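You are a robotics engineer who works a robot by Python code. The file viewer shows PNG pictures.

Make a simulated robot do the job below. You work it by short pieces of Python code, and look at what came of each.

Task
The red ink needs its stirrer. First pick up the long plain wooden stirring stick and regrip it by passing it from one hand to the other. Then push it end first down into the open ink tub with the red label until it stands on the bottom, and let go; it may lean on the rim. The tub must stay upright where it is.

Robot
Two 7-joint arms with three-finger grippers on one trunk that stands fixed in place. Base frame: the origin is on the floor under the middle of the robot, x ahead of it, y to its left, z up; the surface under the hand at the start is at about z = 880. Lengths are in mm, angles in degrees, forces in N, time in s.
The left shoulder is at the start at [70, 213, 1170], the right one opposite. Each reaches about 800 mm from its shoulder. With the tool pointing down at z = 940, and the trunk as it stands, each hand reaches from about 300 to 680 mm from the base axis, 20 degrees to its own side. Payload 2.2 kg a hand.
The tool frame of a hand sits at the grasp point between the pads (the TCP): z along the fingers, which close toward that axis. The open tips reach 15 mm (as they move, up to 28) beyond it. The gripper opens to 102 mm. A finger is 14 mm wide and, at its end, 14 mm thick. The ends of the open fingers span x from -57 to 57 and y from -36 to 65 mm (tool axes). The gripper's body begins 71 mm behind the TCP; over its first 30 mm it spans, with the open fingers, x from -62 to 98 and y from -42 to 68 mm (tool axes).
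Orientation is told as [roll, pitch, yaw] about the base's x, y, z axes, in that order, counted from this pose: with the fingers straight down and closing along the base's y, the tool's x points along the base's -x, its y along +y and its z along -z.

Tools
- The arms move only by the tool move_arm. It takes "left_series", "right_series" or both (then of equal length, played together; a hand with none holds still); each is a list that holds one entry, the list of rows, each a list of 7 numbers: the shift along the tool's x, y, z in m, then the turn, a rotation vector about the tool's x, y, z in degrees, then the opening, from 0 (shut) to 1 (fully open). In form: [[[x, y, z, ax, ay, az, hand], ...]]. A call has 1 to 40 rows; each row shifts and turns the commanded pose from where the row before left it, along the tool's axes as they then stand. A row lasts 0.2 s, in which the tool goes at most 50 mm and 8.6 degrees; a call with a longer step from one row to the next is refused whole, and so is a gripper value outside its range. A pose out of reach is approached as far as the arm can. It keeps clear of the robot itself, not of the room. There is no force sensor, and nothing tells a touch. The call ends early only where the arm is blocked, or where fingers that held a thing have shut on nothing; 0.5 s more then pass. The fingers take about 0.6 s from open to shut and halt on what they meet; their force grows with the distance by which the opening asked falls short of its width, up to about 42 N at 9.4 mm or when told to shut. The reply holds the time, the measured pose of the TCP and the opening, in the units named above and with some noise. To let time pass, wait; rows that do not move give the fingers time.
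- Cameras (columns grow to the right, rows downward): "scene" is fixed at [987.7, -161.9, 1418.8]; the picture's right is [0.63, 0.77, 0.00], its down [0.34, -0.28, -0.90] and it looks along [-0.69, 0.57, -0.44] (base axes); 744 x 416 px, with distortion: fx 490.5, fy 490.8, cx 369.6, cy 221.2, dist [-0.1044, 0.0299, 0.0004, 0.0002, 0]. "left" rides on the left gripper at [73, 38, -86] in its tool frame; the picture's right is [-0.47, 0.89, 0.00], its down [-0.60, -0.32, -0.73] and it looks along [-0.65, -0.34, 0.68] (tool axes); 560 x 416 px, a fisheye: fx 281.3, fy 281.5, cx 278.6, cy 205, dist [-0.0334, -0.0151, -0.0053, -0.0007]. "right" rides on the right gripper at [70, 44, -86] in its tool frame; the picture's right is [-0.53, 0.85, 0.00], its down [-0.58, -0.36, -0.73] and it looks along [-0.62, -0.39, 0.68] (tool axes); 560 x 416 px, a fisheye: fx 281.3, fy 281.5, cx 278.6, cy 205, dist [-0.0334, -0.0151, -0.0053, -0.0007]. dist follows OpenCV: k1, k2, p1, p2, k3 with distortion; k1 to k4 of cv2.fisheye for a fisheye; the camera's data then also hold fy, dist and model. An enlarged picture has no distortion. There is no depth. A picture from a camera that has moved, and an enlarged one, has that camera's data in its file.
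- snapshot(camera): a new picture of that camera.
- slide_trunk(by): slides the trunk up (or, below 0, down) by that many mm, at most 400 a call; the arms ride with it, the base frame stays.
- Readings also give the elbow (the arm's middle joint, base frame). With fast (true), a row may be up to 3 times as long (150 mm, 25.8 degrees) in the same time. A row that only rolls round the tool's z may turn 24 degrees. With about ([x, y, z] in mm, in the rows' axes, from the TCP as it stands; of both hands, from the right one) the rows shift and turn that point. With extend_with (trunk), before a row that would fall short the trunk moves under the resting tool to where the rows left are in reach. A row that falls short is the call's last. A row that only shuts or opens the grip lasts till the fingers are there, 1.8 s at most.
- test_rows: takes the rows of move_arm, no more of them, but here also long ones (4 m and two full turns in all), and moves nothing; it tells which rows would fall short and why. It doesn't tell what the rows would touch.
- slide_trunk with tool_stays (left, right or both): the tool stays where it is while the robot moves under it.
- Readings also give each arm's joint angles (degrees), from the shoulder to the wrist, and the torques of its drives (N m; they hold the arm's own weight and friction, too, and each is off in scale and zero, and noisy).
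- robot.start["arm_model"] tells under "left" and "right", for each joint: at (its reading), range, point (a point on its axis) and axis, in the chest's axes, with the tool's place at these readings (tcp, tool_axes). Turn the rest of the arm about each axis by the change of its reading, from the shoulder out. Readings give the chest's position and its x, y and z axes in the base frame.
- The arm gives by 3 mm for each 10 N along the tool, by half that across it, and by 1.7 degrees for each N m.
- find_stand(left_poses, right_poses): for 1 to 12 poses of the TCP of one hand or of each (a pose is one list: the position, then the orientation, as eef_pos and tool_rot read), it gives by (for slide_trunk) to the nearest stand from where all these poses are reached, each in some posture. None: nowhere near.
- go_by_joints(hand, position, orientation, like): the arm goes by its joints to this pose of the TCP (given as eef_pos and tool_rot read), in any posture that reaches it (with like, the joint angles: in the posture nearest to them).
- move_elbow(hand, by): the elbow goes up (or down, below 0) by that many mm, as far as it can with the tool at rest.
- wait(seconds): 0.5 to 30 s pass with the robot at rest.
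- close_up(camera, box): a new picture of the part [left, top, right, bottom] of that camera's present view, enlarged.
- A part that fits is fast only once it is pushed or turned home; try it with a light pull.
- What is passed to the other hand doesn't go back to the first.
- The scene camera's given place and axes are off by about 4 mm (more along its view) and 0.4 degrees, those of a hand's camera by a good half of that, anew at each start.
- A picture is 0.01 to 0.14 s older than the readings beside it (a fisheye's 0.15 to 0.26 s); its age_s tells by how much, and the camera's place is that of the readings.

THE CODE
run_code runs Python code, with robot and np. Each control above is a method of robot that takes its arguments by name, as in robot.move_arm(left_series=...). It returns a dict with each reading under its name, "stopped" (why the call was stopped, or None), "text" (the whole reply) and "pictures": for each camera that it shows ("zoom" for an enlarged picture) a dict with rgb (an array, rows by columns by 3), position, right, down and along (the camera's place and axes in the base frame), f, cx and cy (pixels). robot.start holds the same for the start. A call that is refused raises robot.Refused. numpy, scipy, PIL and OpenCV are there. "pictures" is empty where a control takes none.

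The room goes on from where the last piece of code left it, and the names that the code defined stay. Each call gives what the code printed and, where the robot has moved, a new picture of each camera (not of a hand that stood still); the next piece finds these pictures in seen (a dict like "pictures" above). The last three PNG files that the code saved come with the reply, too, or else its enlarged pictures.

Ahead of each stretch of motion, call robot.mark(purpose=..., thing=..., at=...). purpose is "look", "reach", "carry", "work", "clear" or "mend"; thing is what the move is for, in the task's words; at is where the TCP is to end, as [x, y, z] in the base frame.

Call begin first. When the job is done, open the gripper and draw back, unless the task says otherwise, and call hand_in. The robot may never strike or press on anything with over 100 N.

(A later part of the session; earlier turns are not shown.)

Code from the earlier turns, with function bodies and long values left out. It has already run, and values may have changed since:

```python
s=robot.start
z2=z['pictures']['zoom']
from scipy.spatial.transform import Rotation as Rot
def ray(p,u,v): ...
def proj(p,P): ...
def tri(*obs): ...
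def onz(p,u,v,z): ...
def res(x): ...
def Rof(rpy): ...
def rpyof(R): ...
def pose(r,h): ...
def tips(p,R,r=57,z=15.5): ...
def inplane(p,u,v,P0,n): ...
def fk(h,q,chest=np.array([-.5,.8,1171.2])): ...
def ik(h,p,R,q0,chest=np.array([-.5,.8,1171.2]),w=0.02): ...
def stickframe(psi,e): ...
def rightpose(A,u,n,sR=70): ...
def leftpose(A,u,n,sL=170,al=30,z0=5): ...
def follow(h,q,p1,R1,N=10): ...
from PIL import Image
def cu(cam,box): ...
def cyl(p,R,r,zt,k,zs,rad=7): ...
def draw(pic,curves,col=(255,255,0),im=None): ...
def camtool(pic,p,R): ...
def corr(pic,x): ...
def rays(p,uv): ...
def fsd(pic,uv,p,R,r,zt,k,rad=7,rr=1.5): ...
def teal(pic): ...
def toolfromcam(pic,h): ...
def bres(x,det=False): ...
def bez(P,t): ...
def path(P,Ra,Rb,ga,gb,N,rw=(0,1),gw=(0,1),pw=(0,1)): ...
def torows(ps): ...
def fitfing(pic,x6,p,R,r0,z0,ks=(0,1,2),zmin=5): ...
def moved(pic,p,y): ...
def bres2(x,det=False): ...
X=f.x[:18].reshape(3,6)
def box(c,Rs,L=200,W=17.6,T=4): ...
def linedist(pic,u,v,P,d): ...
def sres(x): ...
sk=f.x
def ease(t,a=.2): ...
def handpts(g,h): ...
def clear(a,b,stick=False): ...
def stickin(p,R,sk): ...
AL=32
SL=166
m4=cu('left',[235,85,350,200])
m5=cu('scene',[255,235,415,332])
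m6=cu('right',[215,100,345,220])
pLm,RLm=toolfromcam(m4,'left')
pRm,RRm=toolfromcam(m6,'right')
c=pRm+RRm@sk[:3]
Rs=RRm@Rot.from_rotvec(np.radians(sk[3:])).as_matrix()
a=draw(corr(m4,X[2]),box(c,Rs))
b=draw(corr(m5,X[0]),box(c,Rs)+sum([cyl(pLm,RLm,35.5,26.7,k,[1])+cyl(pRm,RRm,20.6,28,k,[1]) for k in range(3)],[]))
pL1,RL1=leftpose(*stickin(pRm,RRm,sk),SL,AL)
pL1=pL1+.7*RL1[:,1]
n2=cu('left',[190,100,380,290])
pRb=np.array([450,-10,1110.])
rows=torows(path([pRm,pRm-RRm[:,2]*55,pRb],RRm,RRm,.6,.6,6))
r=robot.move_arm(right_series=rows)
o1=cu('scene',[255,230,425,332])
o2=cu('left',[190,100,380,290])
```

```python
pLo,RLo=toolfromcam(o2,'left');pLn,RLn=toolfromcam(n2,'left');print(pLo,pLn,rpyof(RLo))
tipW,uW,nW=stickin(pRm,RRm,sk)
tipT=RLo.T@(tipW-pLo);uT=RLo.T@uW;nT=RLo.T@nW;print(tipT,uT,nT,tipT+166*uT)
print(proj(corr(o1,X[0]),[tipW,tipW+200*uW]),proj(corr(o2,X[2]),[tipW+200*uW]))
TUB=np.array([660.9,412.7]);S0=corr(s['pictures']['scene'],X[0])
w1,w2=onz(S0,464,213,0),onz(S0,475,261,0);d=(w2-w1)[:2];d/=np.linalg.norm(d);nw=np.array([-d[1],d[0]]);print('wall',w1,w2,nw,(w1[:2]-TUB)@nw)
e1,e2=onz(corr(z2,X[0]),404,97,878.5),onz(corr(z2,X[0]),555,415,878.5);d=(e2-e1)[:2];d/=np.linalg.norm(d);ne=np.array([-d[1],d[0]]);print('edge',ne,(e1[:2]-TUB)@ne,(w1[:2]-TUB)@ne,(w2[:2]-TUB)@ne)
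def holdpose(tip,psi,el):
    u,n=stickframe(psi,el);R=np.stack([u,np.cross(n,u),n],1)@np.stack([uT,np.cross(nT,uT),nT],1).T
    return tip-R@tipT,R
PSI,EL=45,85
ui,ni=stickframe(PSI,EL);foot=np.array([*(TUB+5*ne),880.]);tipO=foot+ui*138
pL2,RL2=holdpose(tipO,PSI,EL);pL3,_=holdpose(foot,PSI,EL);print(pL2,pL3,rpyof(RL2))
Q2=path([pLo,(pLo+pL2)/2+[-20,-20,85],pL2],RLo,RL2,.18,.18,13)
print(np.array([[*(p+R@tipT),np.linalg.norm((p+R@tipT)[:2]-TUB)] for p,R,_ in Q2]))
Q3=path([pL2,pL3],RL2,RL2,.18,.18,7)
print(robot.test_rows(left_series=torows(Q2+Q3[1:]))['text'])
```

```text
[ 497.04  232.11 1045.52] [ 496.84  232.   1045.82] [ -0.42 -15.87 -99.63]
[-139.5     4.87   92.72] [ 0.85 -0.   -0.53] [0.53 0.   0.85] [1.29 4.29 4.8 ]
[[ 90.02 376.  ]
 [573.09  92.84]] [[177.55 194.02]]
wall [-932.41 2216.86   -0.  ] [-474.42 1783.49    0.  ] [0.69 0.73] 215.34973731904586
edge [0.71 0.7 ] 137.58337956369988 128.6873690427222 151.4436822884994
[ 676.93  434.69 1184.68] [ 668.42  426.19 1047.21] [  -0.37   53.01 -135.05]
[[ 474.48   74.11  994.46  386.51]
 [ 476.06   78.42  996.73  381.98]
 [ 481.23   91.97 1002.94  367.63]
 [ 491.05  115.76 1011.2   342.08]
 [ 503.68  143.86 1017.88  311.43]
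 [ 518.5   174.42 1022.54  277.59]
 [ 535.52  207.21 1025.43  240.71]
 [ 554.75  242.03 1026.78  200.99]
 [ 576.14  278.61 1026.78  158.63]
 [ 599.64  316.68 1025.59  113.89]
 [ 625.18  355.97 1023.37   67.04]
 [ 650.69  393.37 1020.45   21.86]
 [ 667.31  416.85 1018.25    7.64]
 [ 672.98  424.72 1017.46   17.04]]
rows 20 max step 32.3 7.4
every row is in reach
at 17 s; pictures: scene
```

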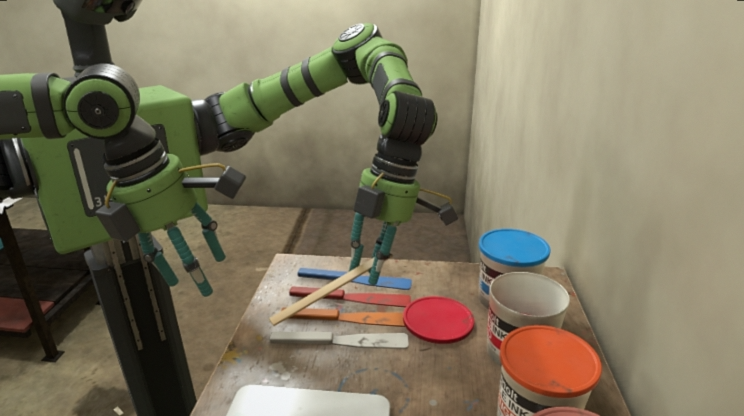

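```python
tub_before=cu('scene',[470,255,600,360])
robot.mark(purpose='carry',thing='wooden stirring stick, to the open ink tub with the red label',at=pL2.tolist())
r=robot.move_arm(left_series=torows(Q2));print(r['text'])
q1=cu('scene',[440,130,640,330]);q2=cu('left',[220,120,420,320])
pLq,RLq=toolfromcam(q2,'left');tip=pLq+RLq@tipT;print(tip,RLq@uT)
def ring(z,r):
    a=np.linspace(0,2*np.pi,80);return np.stack([TUB[0]+r*np.cos(a),TUB[1]+r*np.sin(a),a*0+z],1)
def sbox(p,R): return box(p+R@(tipT+100*uT),R@np.stack([uT,np.cross(nT,uT),nT],1))
Image.fromarray(draw(corr(q1,X[0]),sbox(pLq,RLq)+[ring(992.7,59.6)])).save('a.png')
Image.fromarray(draw(corr(q2,X[2]),sbox(pLq,RLq)+[ring(992.7,59.6),np.array([tip,foot])])).save('b.png')
```

```text
rows 13 max step 32.3 7.4
time: 19.9
left_eef_pos: [675.6, 437.5, 1186.2]
left_tool_rot: [0.1, 53.2, -134.3]
left_grip_width: 23.5
left_joint angles: [-50.1, 145.0, 42.1, 66.6, 76.4, -64.5, -103.5]
left_joint torques: [14.98, 4.16, 5.01, -4.46, -1.07, 0.42, 0.09]
left_elbow: [282.8, 369.4, 1318.1]
right_eef_pos: [450.0, -9.8, 1112.0]
right_tool_rot: [0.0, 15.3, -99.8]
right_grip_width: 59.7
right_joint angles: [121.4, 24.9, -102.7, 97.5, -58.7, 73.0, -11.9]
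right_joint torques: [16.0, 0.0, 7.51, -2.46, 0.03, -0.53, -0.07]
right_elbow: [316.3, -316.6, 1314.6]
left joints allow a turn about the tool's z of: [70.0, -280.0]
trunk travel left (down, up): [-708.0, 232.0]
chest position: [-0.6, 0.9, 1171.3]
chest axes: [[1.0, 0.0, 0.0001], [0.0, 1.0, -0.0001], [-0.0001, 0.0001, 1.0]]
[ 672.5   426.06 1017.77] [0.06 0.06 1.  ]
at 20 s; pictures: scene, left, a.png, b.png
```

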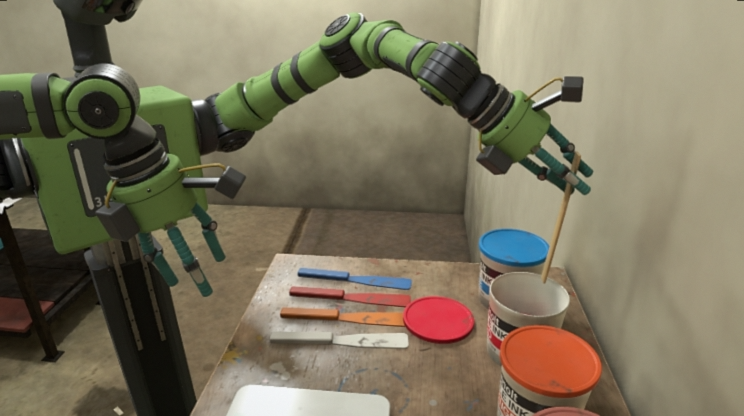

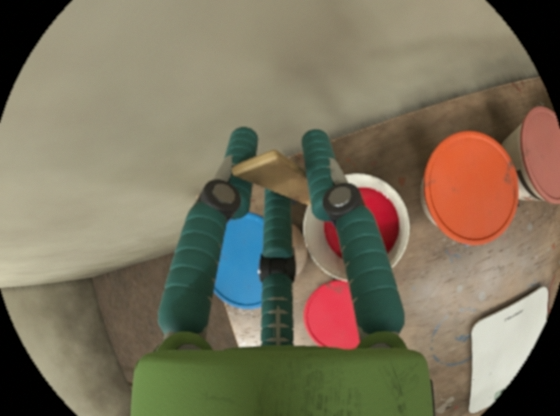

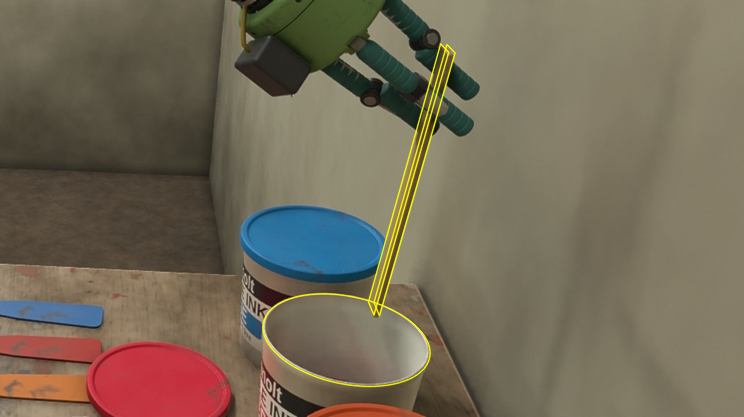

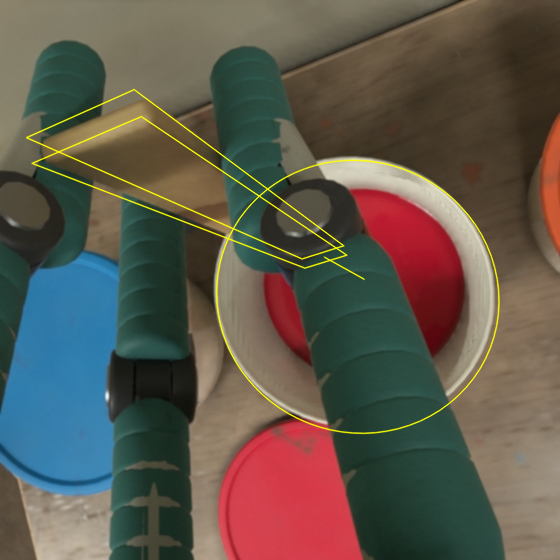

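```python
uq=RLq@uT;D=(tip[2]-882)/uq[2];pE=pLq-uq*D
robot.mark(purpose='work',thing='wooden stirring stick, down into the red ink tub',at=pE.tolist())
ps=[(pLq-uq*D*t,RLq,.18) for t in (0,.09,.24,.41,.57,.72,.84,.92,.97,1)]
r=robot.move_arm(left_series=torows(ps));print(r['text'])
def look():
    global q1,q2,pLe,RLe
    q1=cu('scene',[470,215,600,340]);q2=cu('left',[190,100,380,290])
    pLe,RLe=toolfromcam(q2,'left');print('aim',pE,'is',pLe,'tip',pLe+RLe@tipT,RLe@uT)
    Image.fromarray(np.vstack([q1['rgb'],draw(corr(q1,X[0]),sbox(pLe,RLe)+[ring(992.7,59.6)])])).save('a.png')
    Image.fromarray(np.hstack([o2['rgb'],q2['rgb']])).save('b.png')
look()
```

```text
rows 9 max step 23.2 0.0
time: 22.1
left_eef_pos: [667.2, 428.5, 1051.7]
left_tool_rot: [0.0, 53.5, -134.3]
left_grip_width: 23.5
left_joint angles: [-59.9, 142.5, 37.6, 78.0, 62.2, -58.9, -81.8]
left_joint torques: [13.58, 3.8, 4.95, -3.26, -0.54, 0.05, 0.1]
left_elbow: [299.8, 383.1, 1277.6]
right_eef_pos: [450.3, -8.6, 1112.2]
right_tool_rot: [0.1, 15.3, -99.8]
right_grip_width: 59.7
right_joint angles: [121.3, 25.0, -102.7, 97.6, -58.8, 72.9, -11.9]
right_joint torques: [16.01, 0.49, 7.57, -2.22, 0.0, -0.57, -0.08]
right_elbow: [316.3, -316.6, 1314.6]
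left joints allow a turn about the tool's z of: [90.0, -260.0]
trunk travel left (down, up): [-708.0, 232.0]
chest position: [-1.5, 1.3, 1171.7]
chest axes: [[1.0, 0.0, 0.0006], [0.0, 1.0, 0.0003], [-0.0006, -0.0003, 1.0]]
aim [ 667.85  427.6  1049.26] is [ 667.81  428.12 1050.97] tip [665.27 418.34 883.69] [0.05 0.06 1.  ]
at 22 s; pictures: scene, left, a.png, b.png
```

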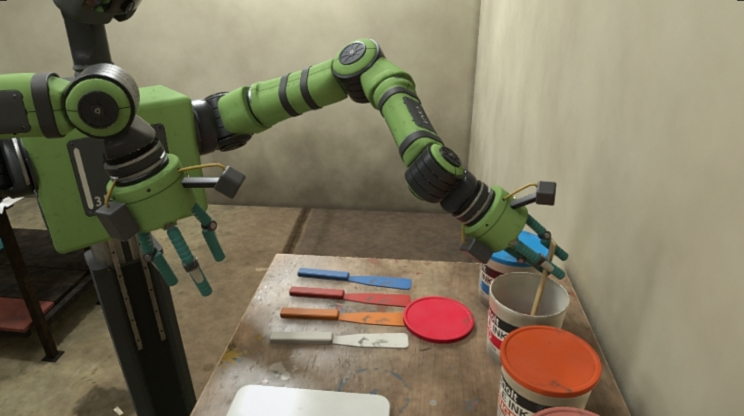

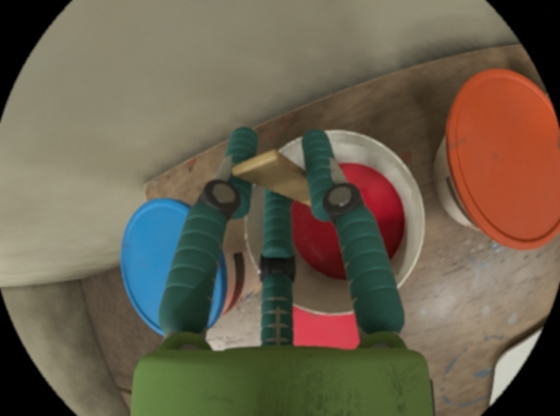

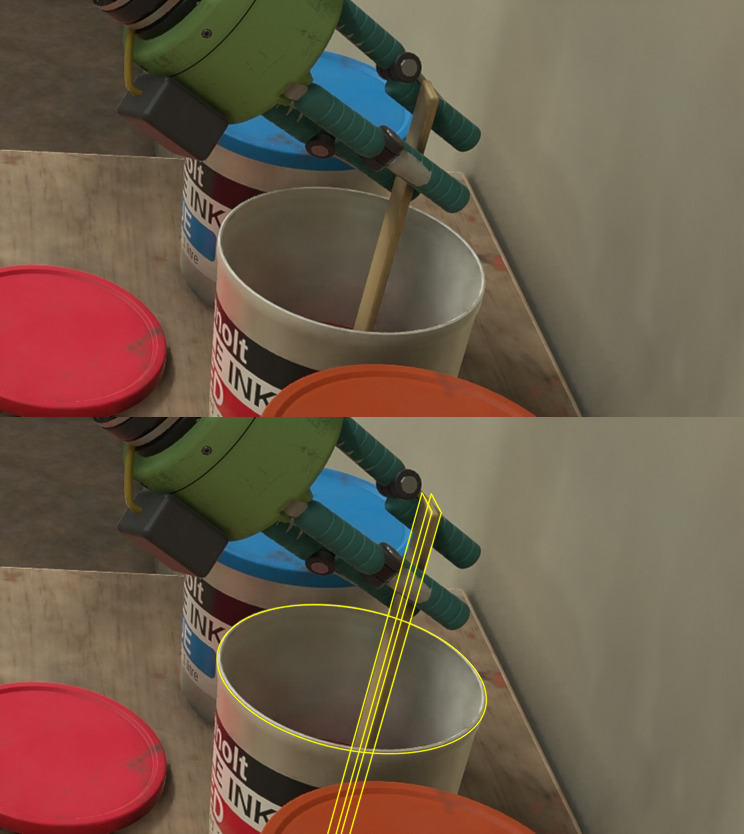

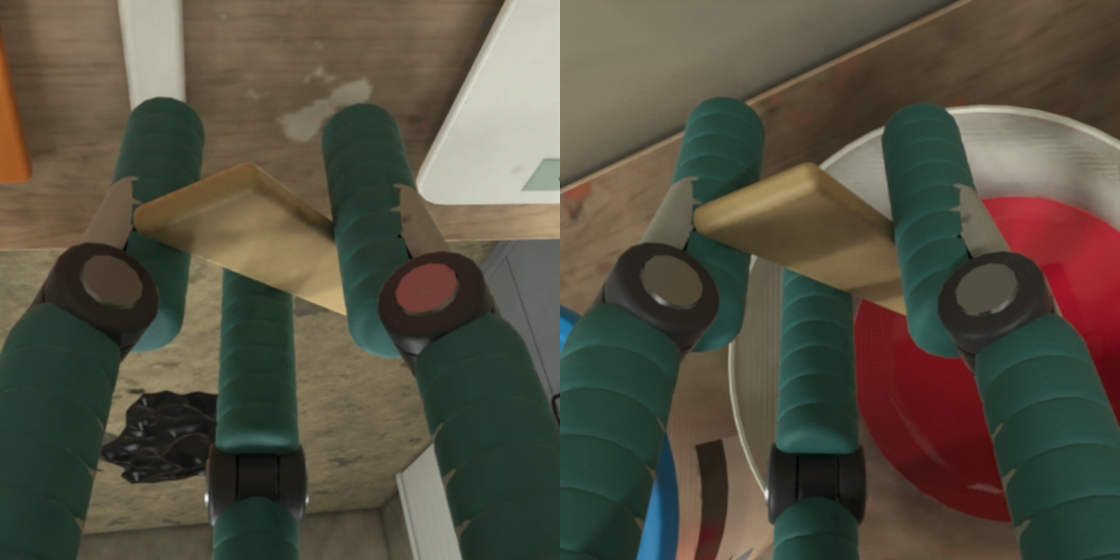

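```python
pPrev=pLe.copy();pE=pE-uq*4
r=robot.move_arm(left_series=torows([(pLe-uq*t,RLq,.18) for t in (0,2,4)]));print(r['text'])
look();print(pLe-pPrev)
```

```text
rows 2 max step 2.0 0.0
time: 22.7
left_eef_pos: [666.5, 428.1, 1052.2]
left_tool_rot: [0.2, 53.7, -134.2]
left_grip_width: 23.5
left_joint angles: [-60.0, 142.5, 37.6, 78.1, 61.8, -58.8, -81.4]
left_joint torques: [10.71, 3.88, 3.99, -1.81, 0.12, 0.27, 0.15]
left_elbow: [299.8, 383.1, 1277.6]
right_eef_pos: [449.2, -8.5, 1113.0]
right_tool_rot: [0.1, 15.3, -99.8]
right_grip_width: 59.7
right_joint angles: [121.3, 25.0, -102.7, 97.6, -58.8, 72.9, -11.9]
right_joint torques: [16.07, 0.22, 7.49, -1.97, -0.02, -0.57, -0.06]
right_elbow: [316.3, -316.6, 1314.6]
left joints allow a turn about the tool's z of: [90.0, -250.0]
trunk travel left (down, up): [-708.0, 232.0]
chest position: [-1.3, -0.9, 1172.1]
chest axes: [[1.0, 0.0, 0.0013], [0.0, 1.0, 0.0007], [-0.0013, -0.0007, 1.0]]
aim [ 667.63  427.36 1045.27] is [ 667.81  426.97 1052.18] tip [666.29 417.42 884.89] [0.05 0.06 1.  ]
[ 0.   -1.15  1.22]
at 23 s; pictures: scene, a.png, b.png
```

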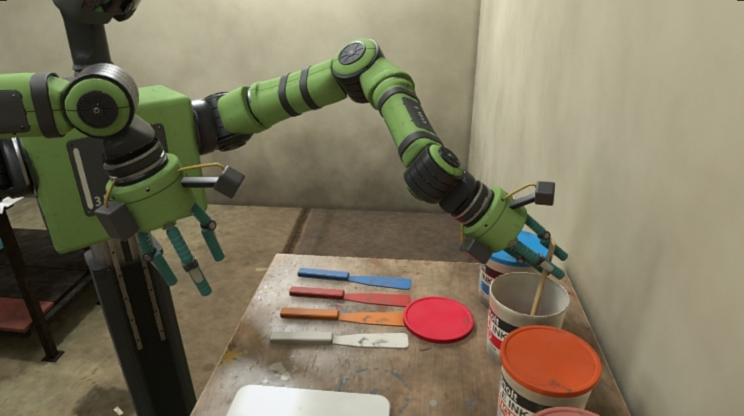

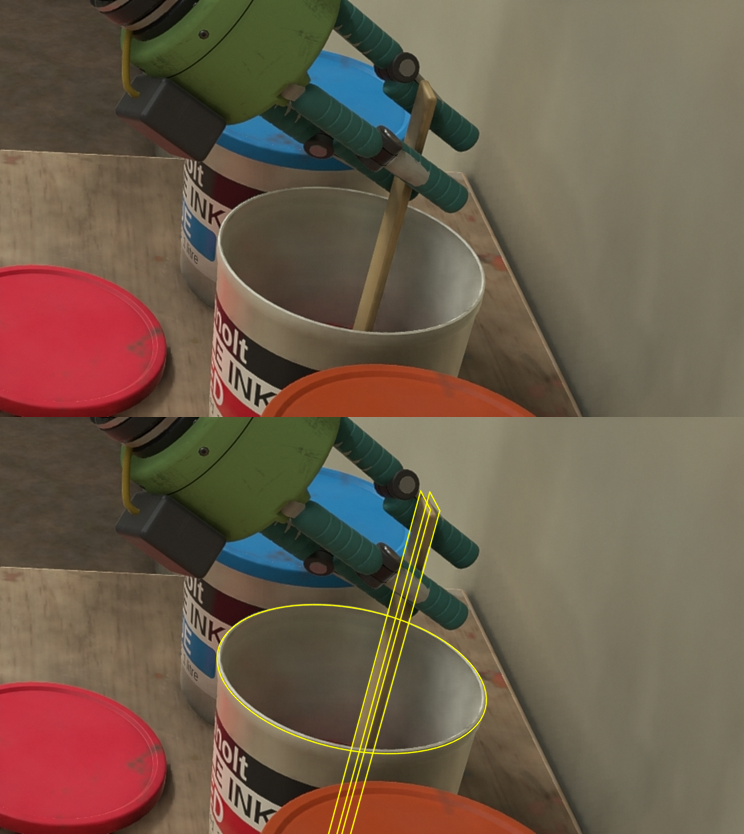

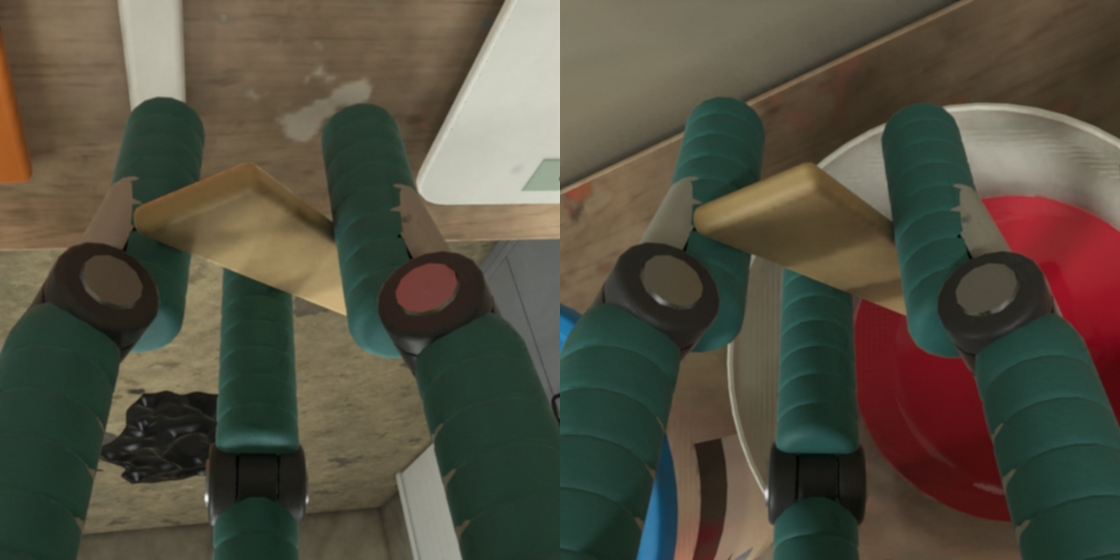

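```python
pB=pLe-RLe[:,2]*125+[0,0,25]
robot.mark(purpose='clear',thing='wooden stirring stick',at=pB.tolist())
ps=[(pLe-uq*4,RLe,.18),(pLe,RLe,.18),(pLe,RLe,.3),(pLe,RLe,.5)]+path([pLe,pLe-RLe[:,2]*60,pB],RLe,RLe,.5,.8,7,gw=(.5,1))[1:]
r=robot.move_arm(left_series=torows(ps));print(r['text'])
e1=cu('scene',[470,215,620,345]);e2=cu('left',[200,60,400,260])
```

```text
rows 10 max step 26.7 0.0
time: 25.4
left_eef_pos: [597.9, 356.7, 1149.8]
left_tool_rot: [0.3, 53.2, -134.5]
left_grip_width: 79.5
left_joint angles: [-43.6, 139.6, 44.2, 98.7, 67.7, -77.7, -80.9]
left_joint torques: [13.74, 4.66, 6.42, -3.73, -1.02, -0.23, 0.06]
left_elbow: [253.8, 392.9, 1331.7]
right_eef_pos: [450.5, -9.2, 1113.2]
right_tool_rot: [0.0, 15.3, -99.8]
right_grip_width: 59.7
right_joint angles: [121.5, 24.9, -102.6, 97.4, -58.6, 73.1, -12.0]
right_joint torques: [16.49, 0.07, 7.38, -2.15, 0.01, -0.53, -0.05]
right_elbow: [317.1, -316.1, 1310.3]
left joints allow a turn about the tool's z of: [90.0, -260.0]
trunk travel left (down, up): [-708.0, 232.0]
chest position: [0.5, 0.7, 1169.6]
chest axes: [[1.0, 0.0, -0.0002], [0.0, 1.0, -0.0001], [0.0002, 0.0001, 1.0]]
at 25 s; pictures: scene, left, 078_zoom.png, 079_zoom.png
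```

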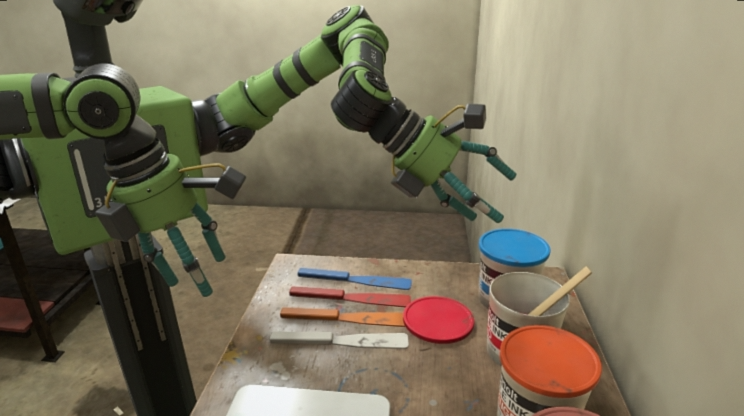

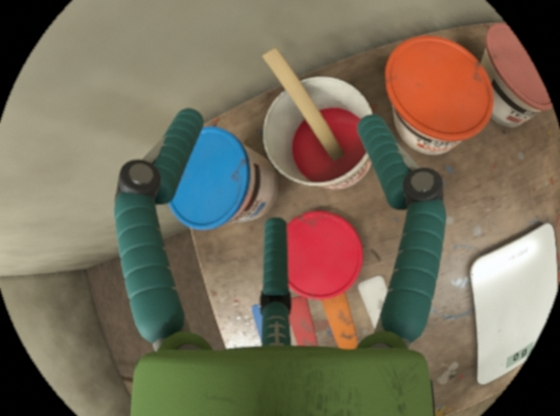

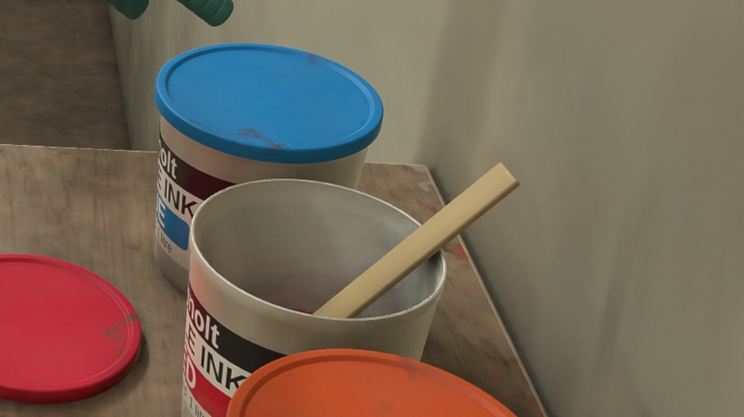

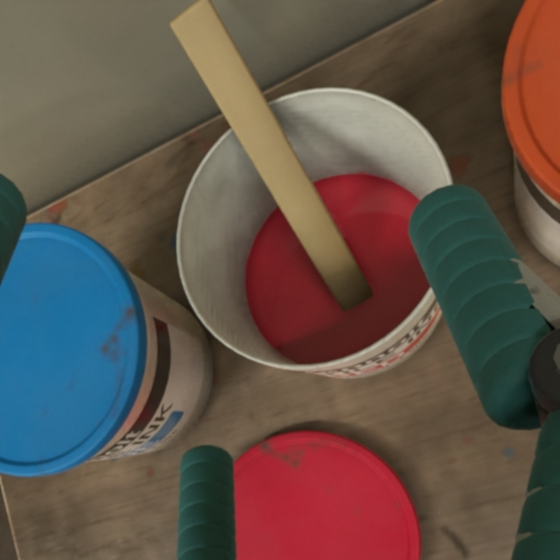

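```python
E1,E2=corr(e1,X[0]),corr(e2,X[2])
a=tri((E1,500,163),(E2,170,24));b=tri((E1,518,182),(E2,208,-2));print(a,b)
top=(a[0]+b[0])/2
def pl_(p,u1,u2): return np.cross(ray(p,*u1)[1],ray(p,*u2)[1])
d=np.cross(pl_(E1,(500,163),(313,314)),pl_(E2,(170,24),(343,308)));d/=np.linalg.norm(d);d*=-np.sign(d[2])
ft=top+200*d;print('top',top,'foot',ft,'lean',np.degrees(np.arccos(-d[2])),'foot from centre',np.linalg.norm(ft[:2]-TUB))
tub_after=cu('scene',[470,255,600,360])
Image.fromarray(np.vstack([tub_before['rgb'],tub_after['rgb']])).save('a.png')
Image.fromarray(np.vstack([s['pictures']['scene']['rgb'],robot.snapshot(camera='scene')['pictures']['scene']['rgb']])).save('b.png')
```

```text
(array([ 706.77,  486.19, 1032.34]), [0.3, 0.3]) (array([ 720.65,  475.91, 1032.07]), [0.5, 0.5])
top [ 713.71  481.05 1032.21] foot [633.71 371.78 885.03] lean 42.616978957776034 foot from centre 49.126091860634965
at 25 s; pictures: a.png, b.png
```

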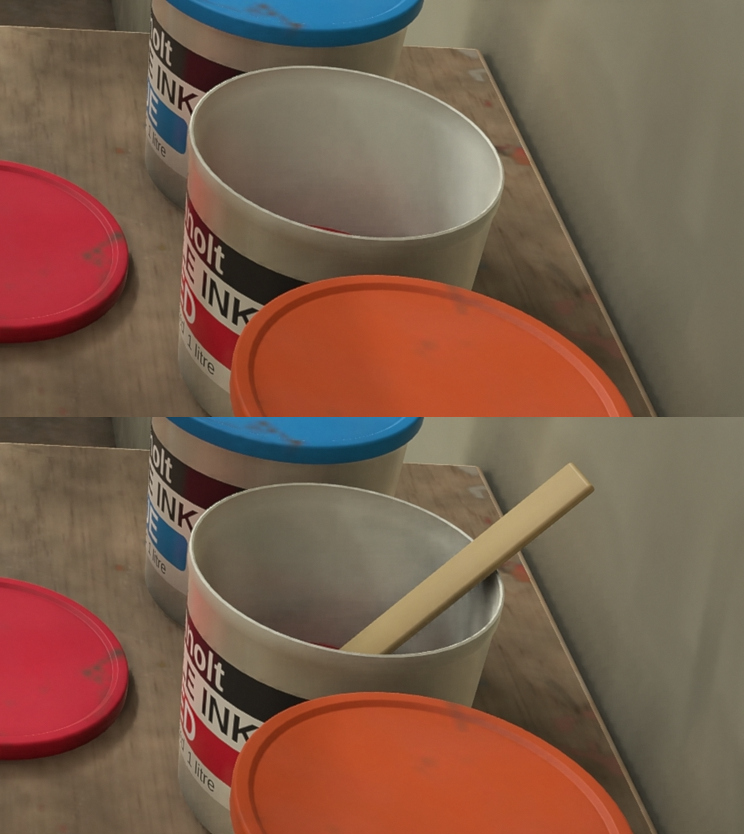

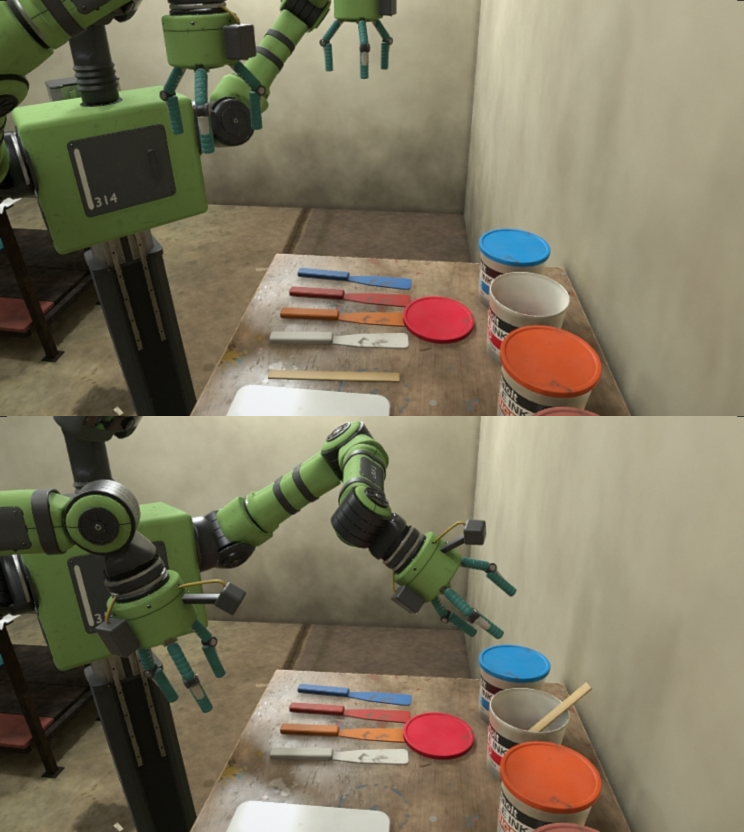

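Request:
hand_in()

```text
Handed in.
```

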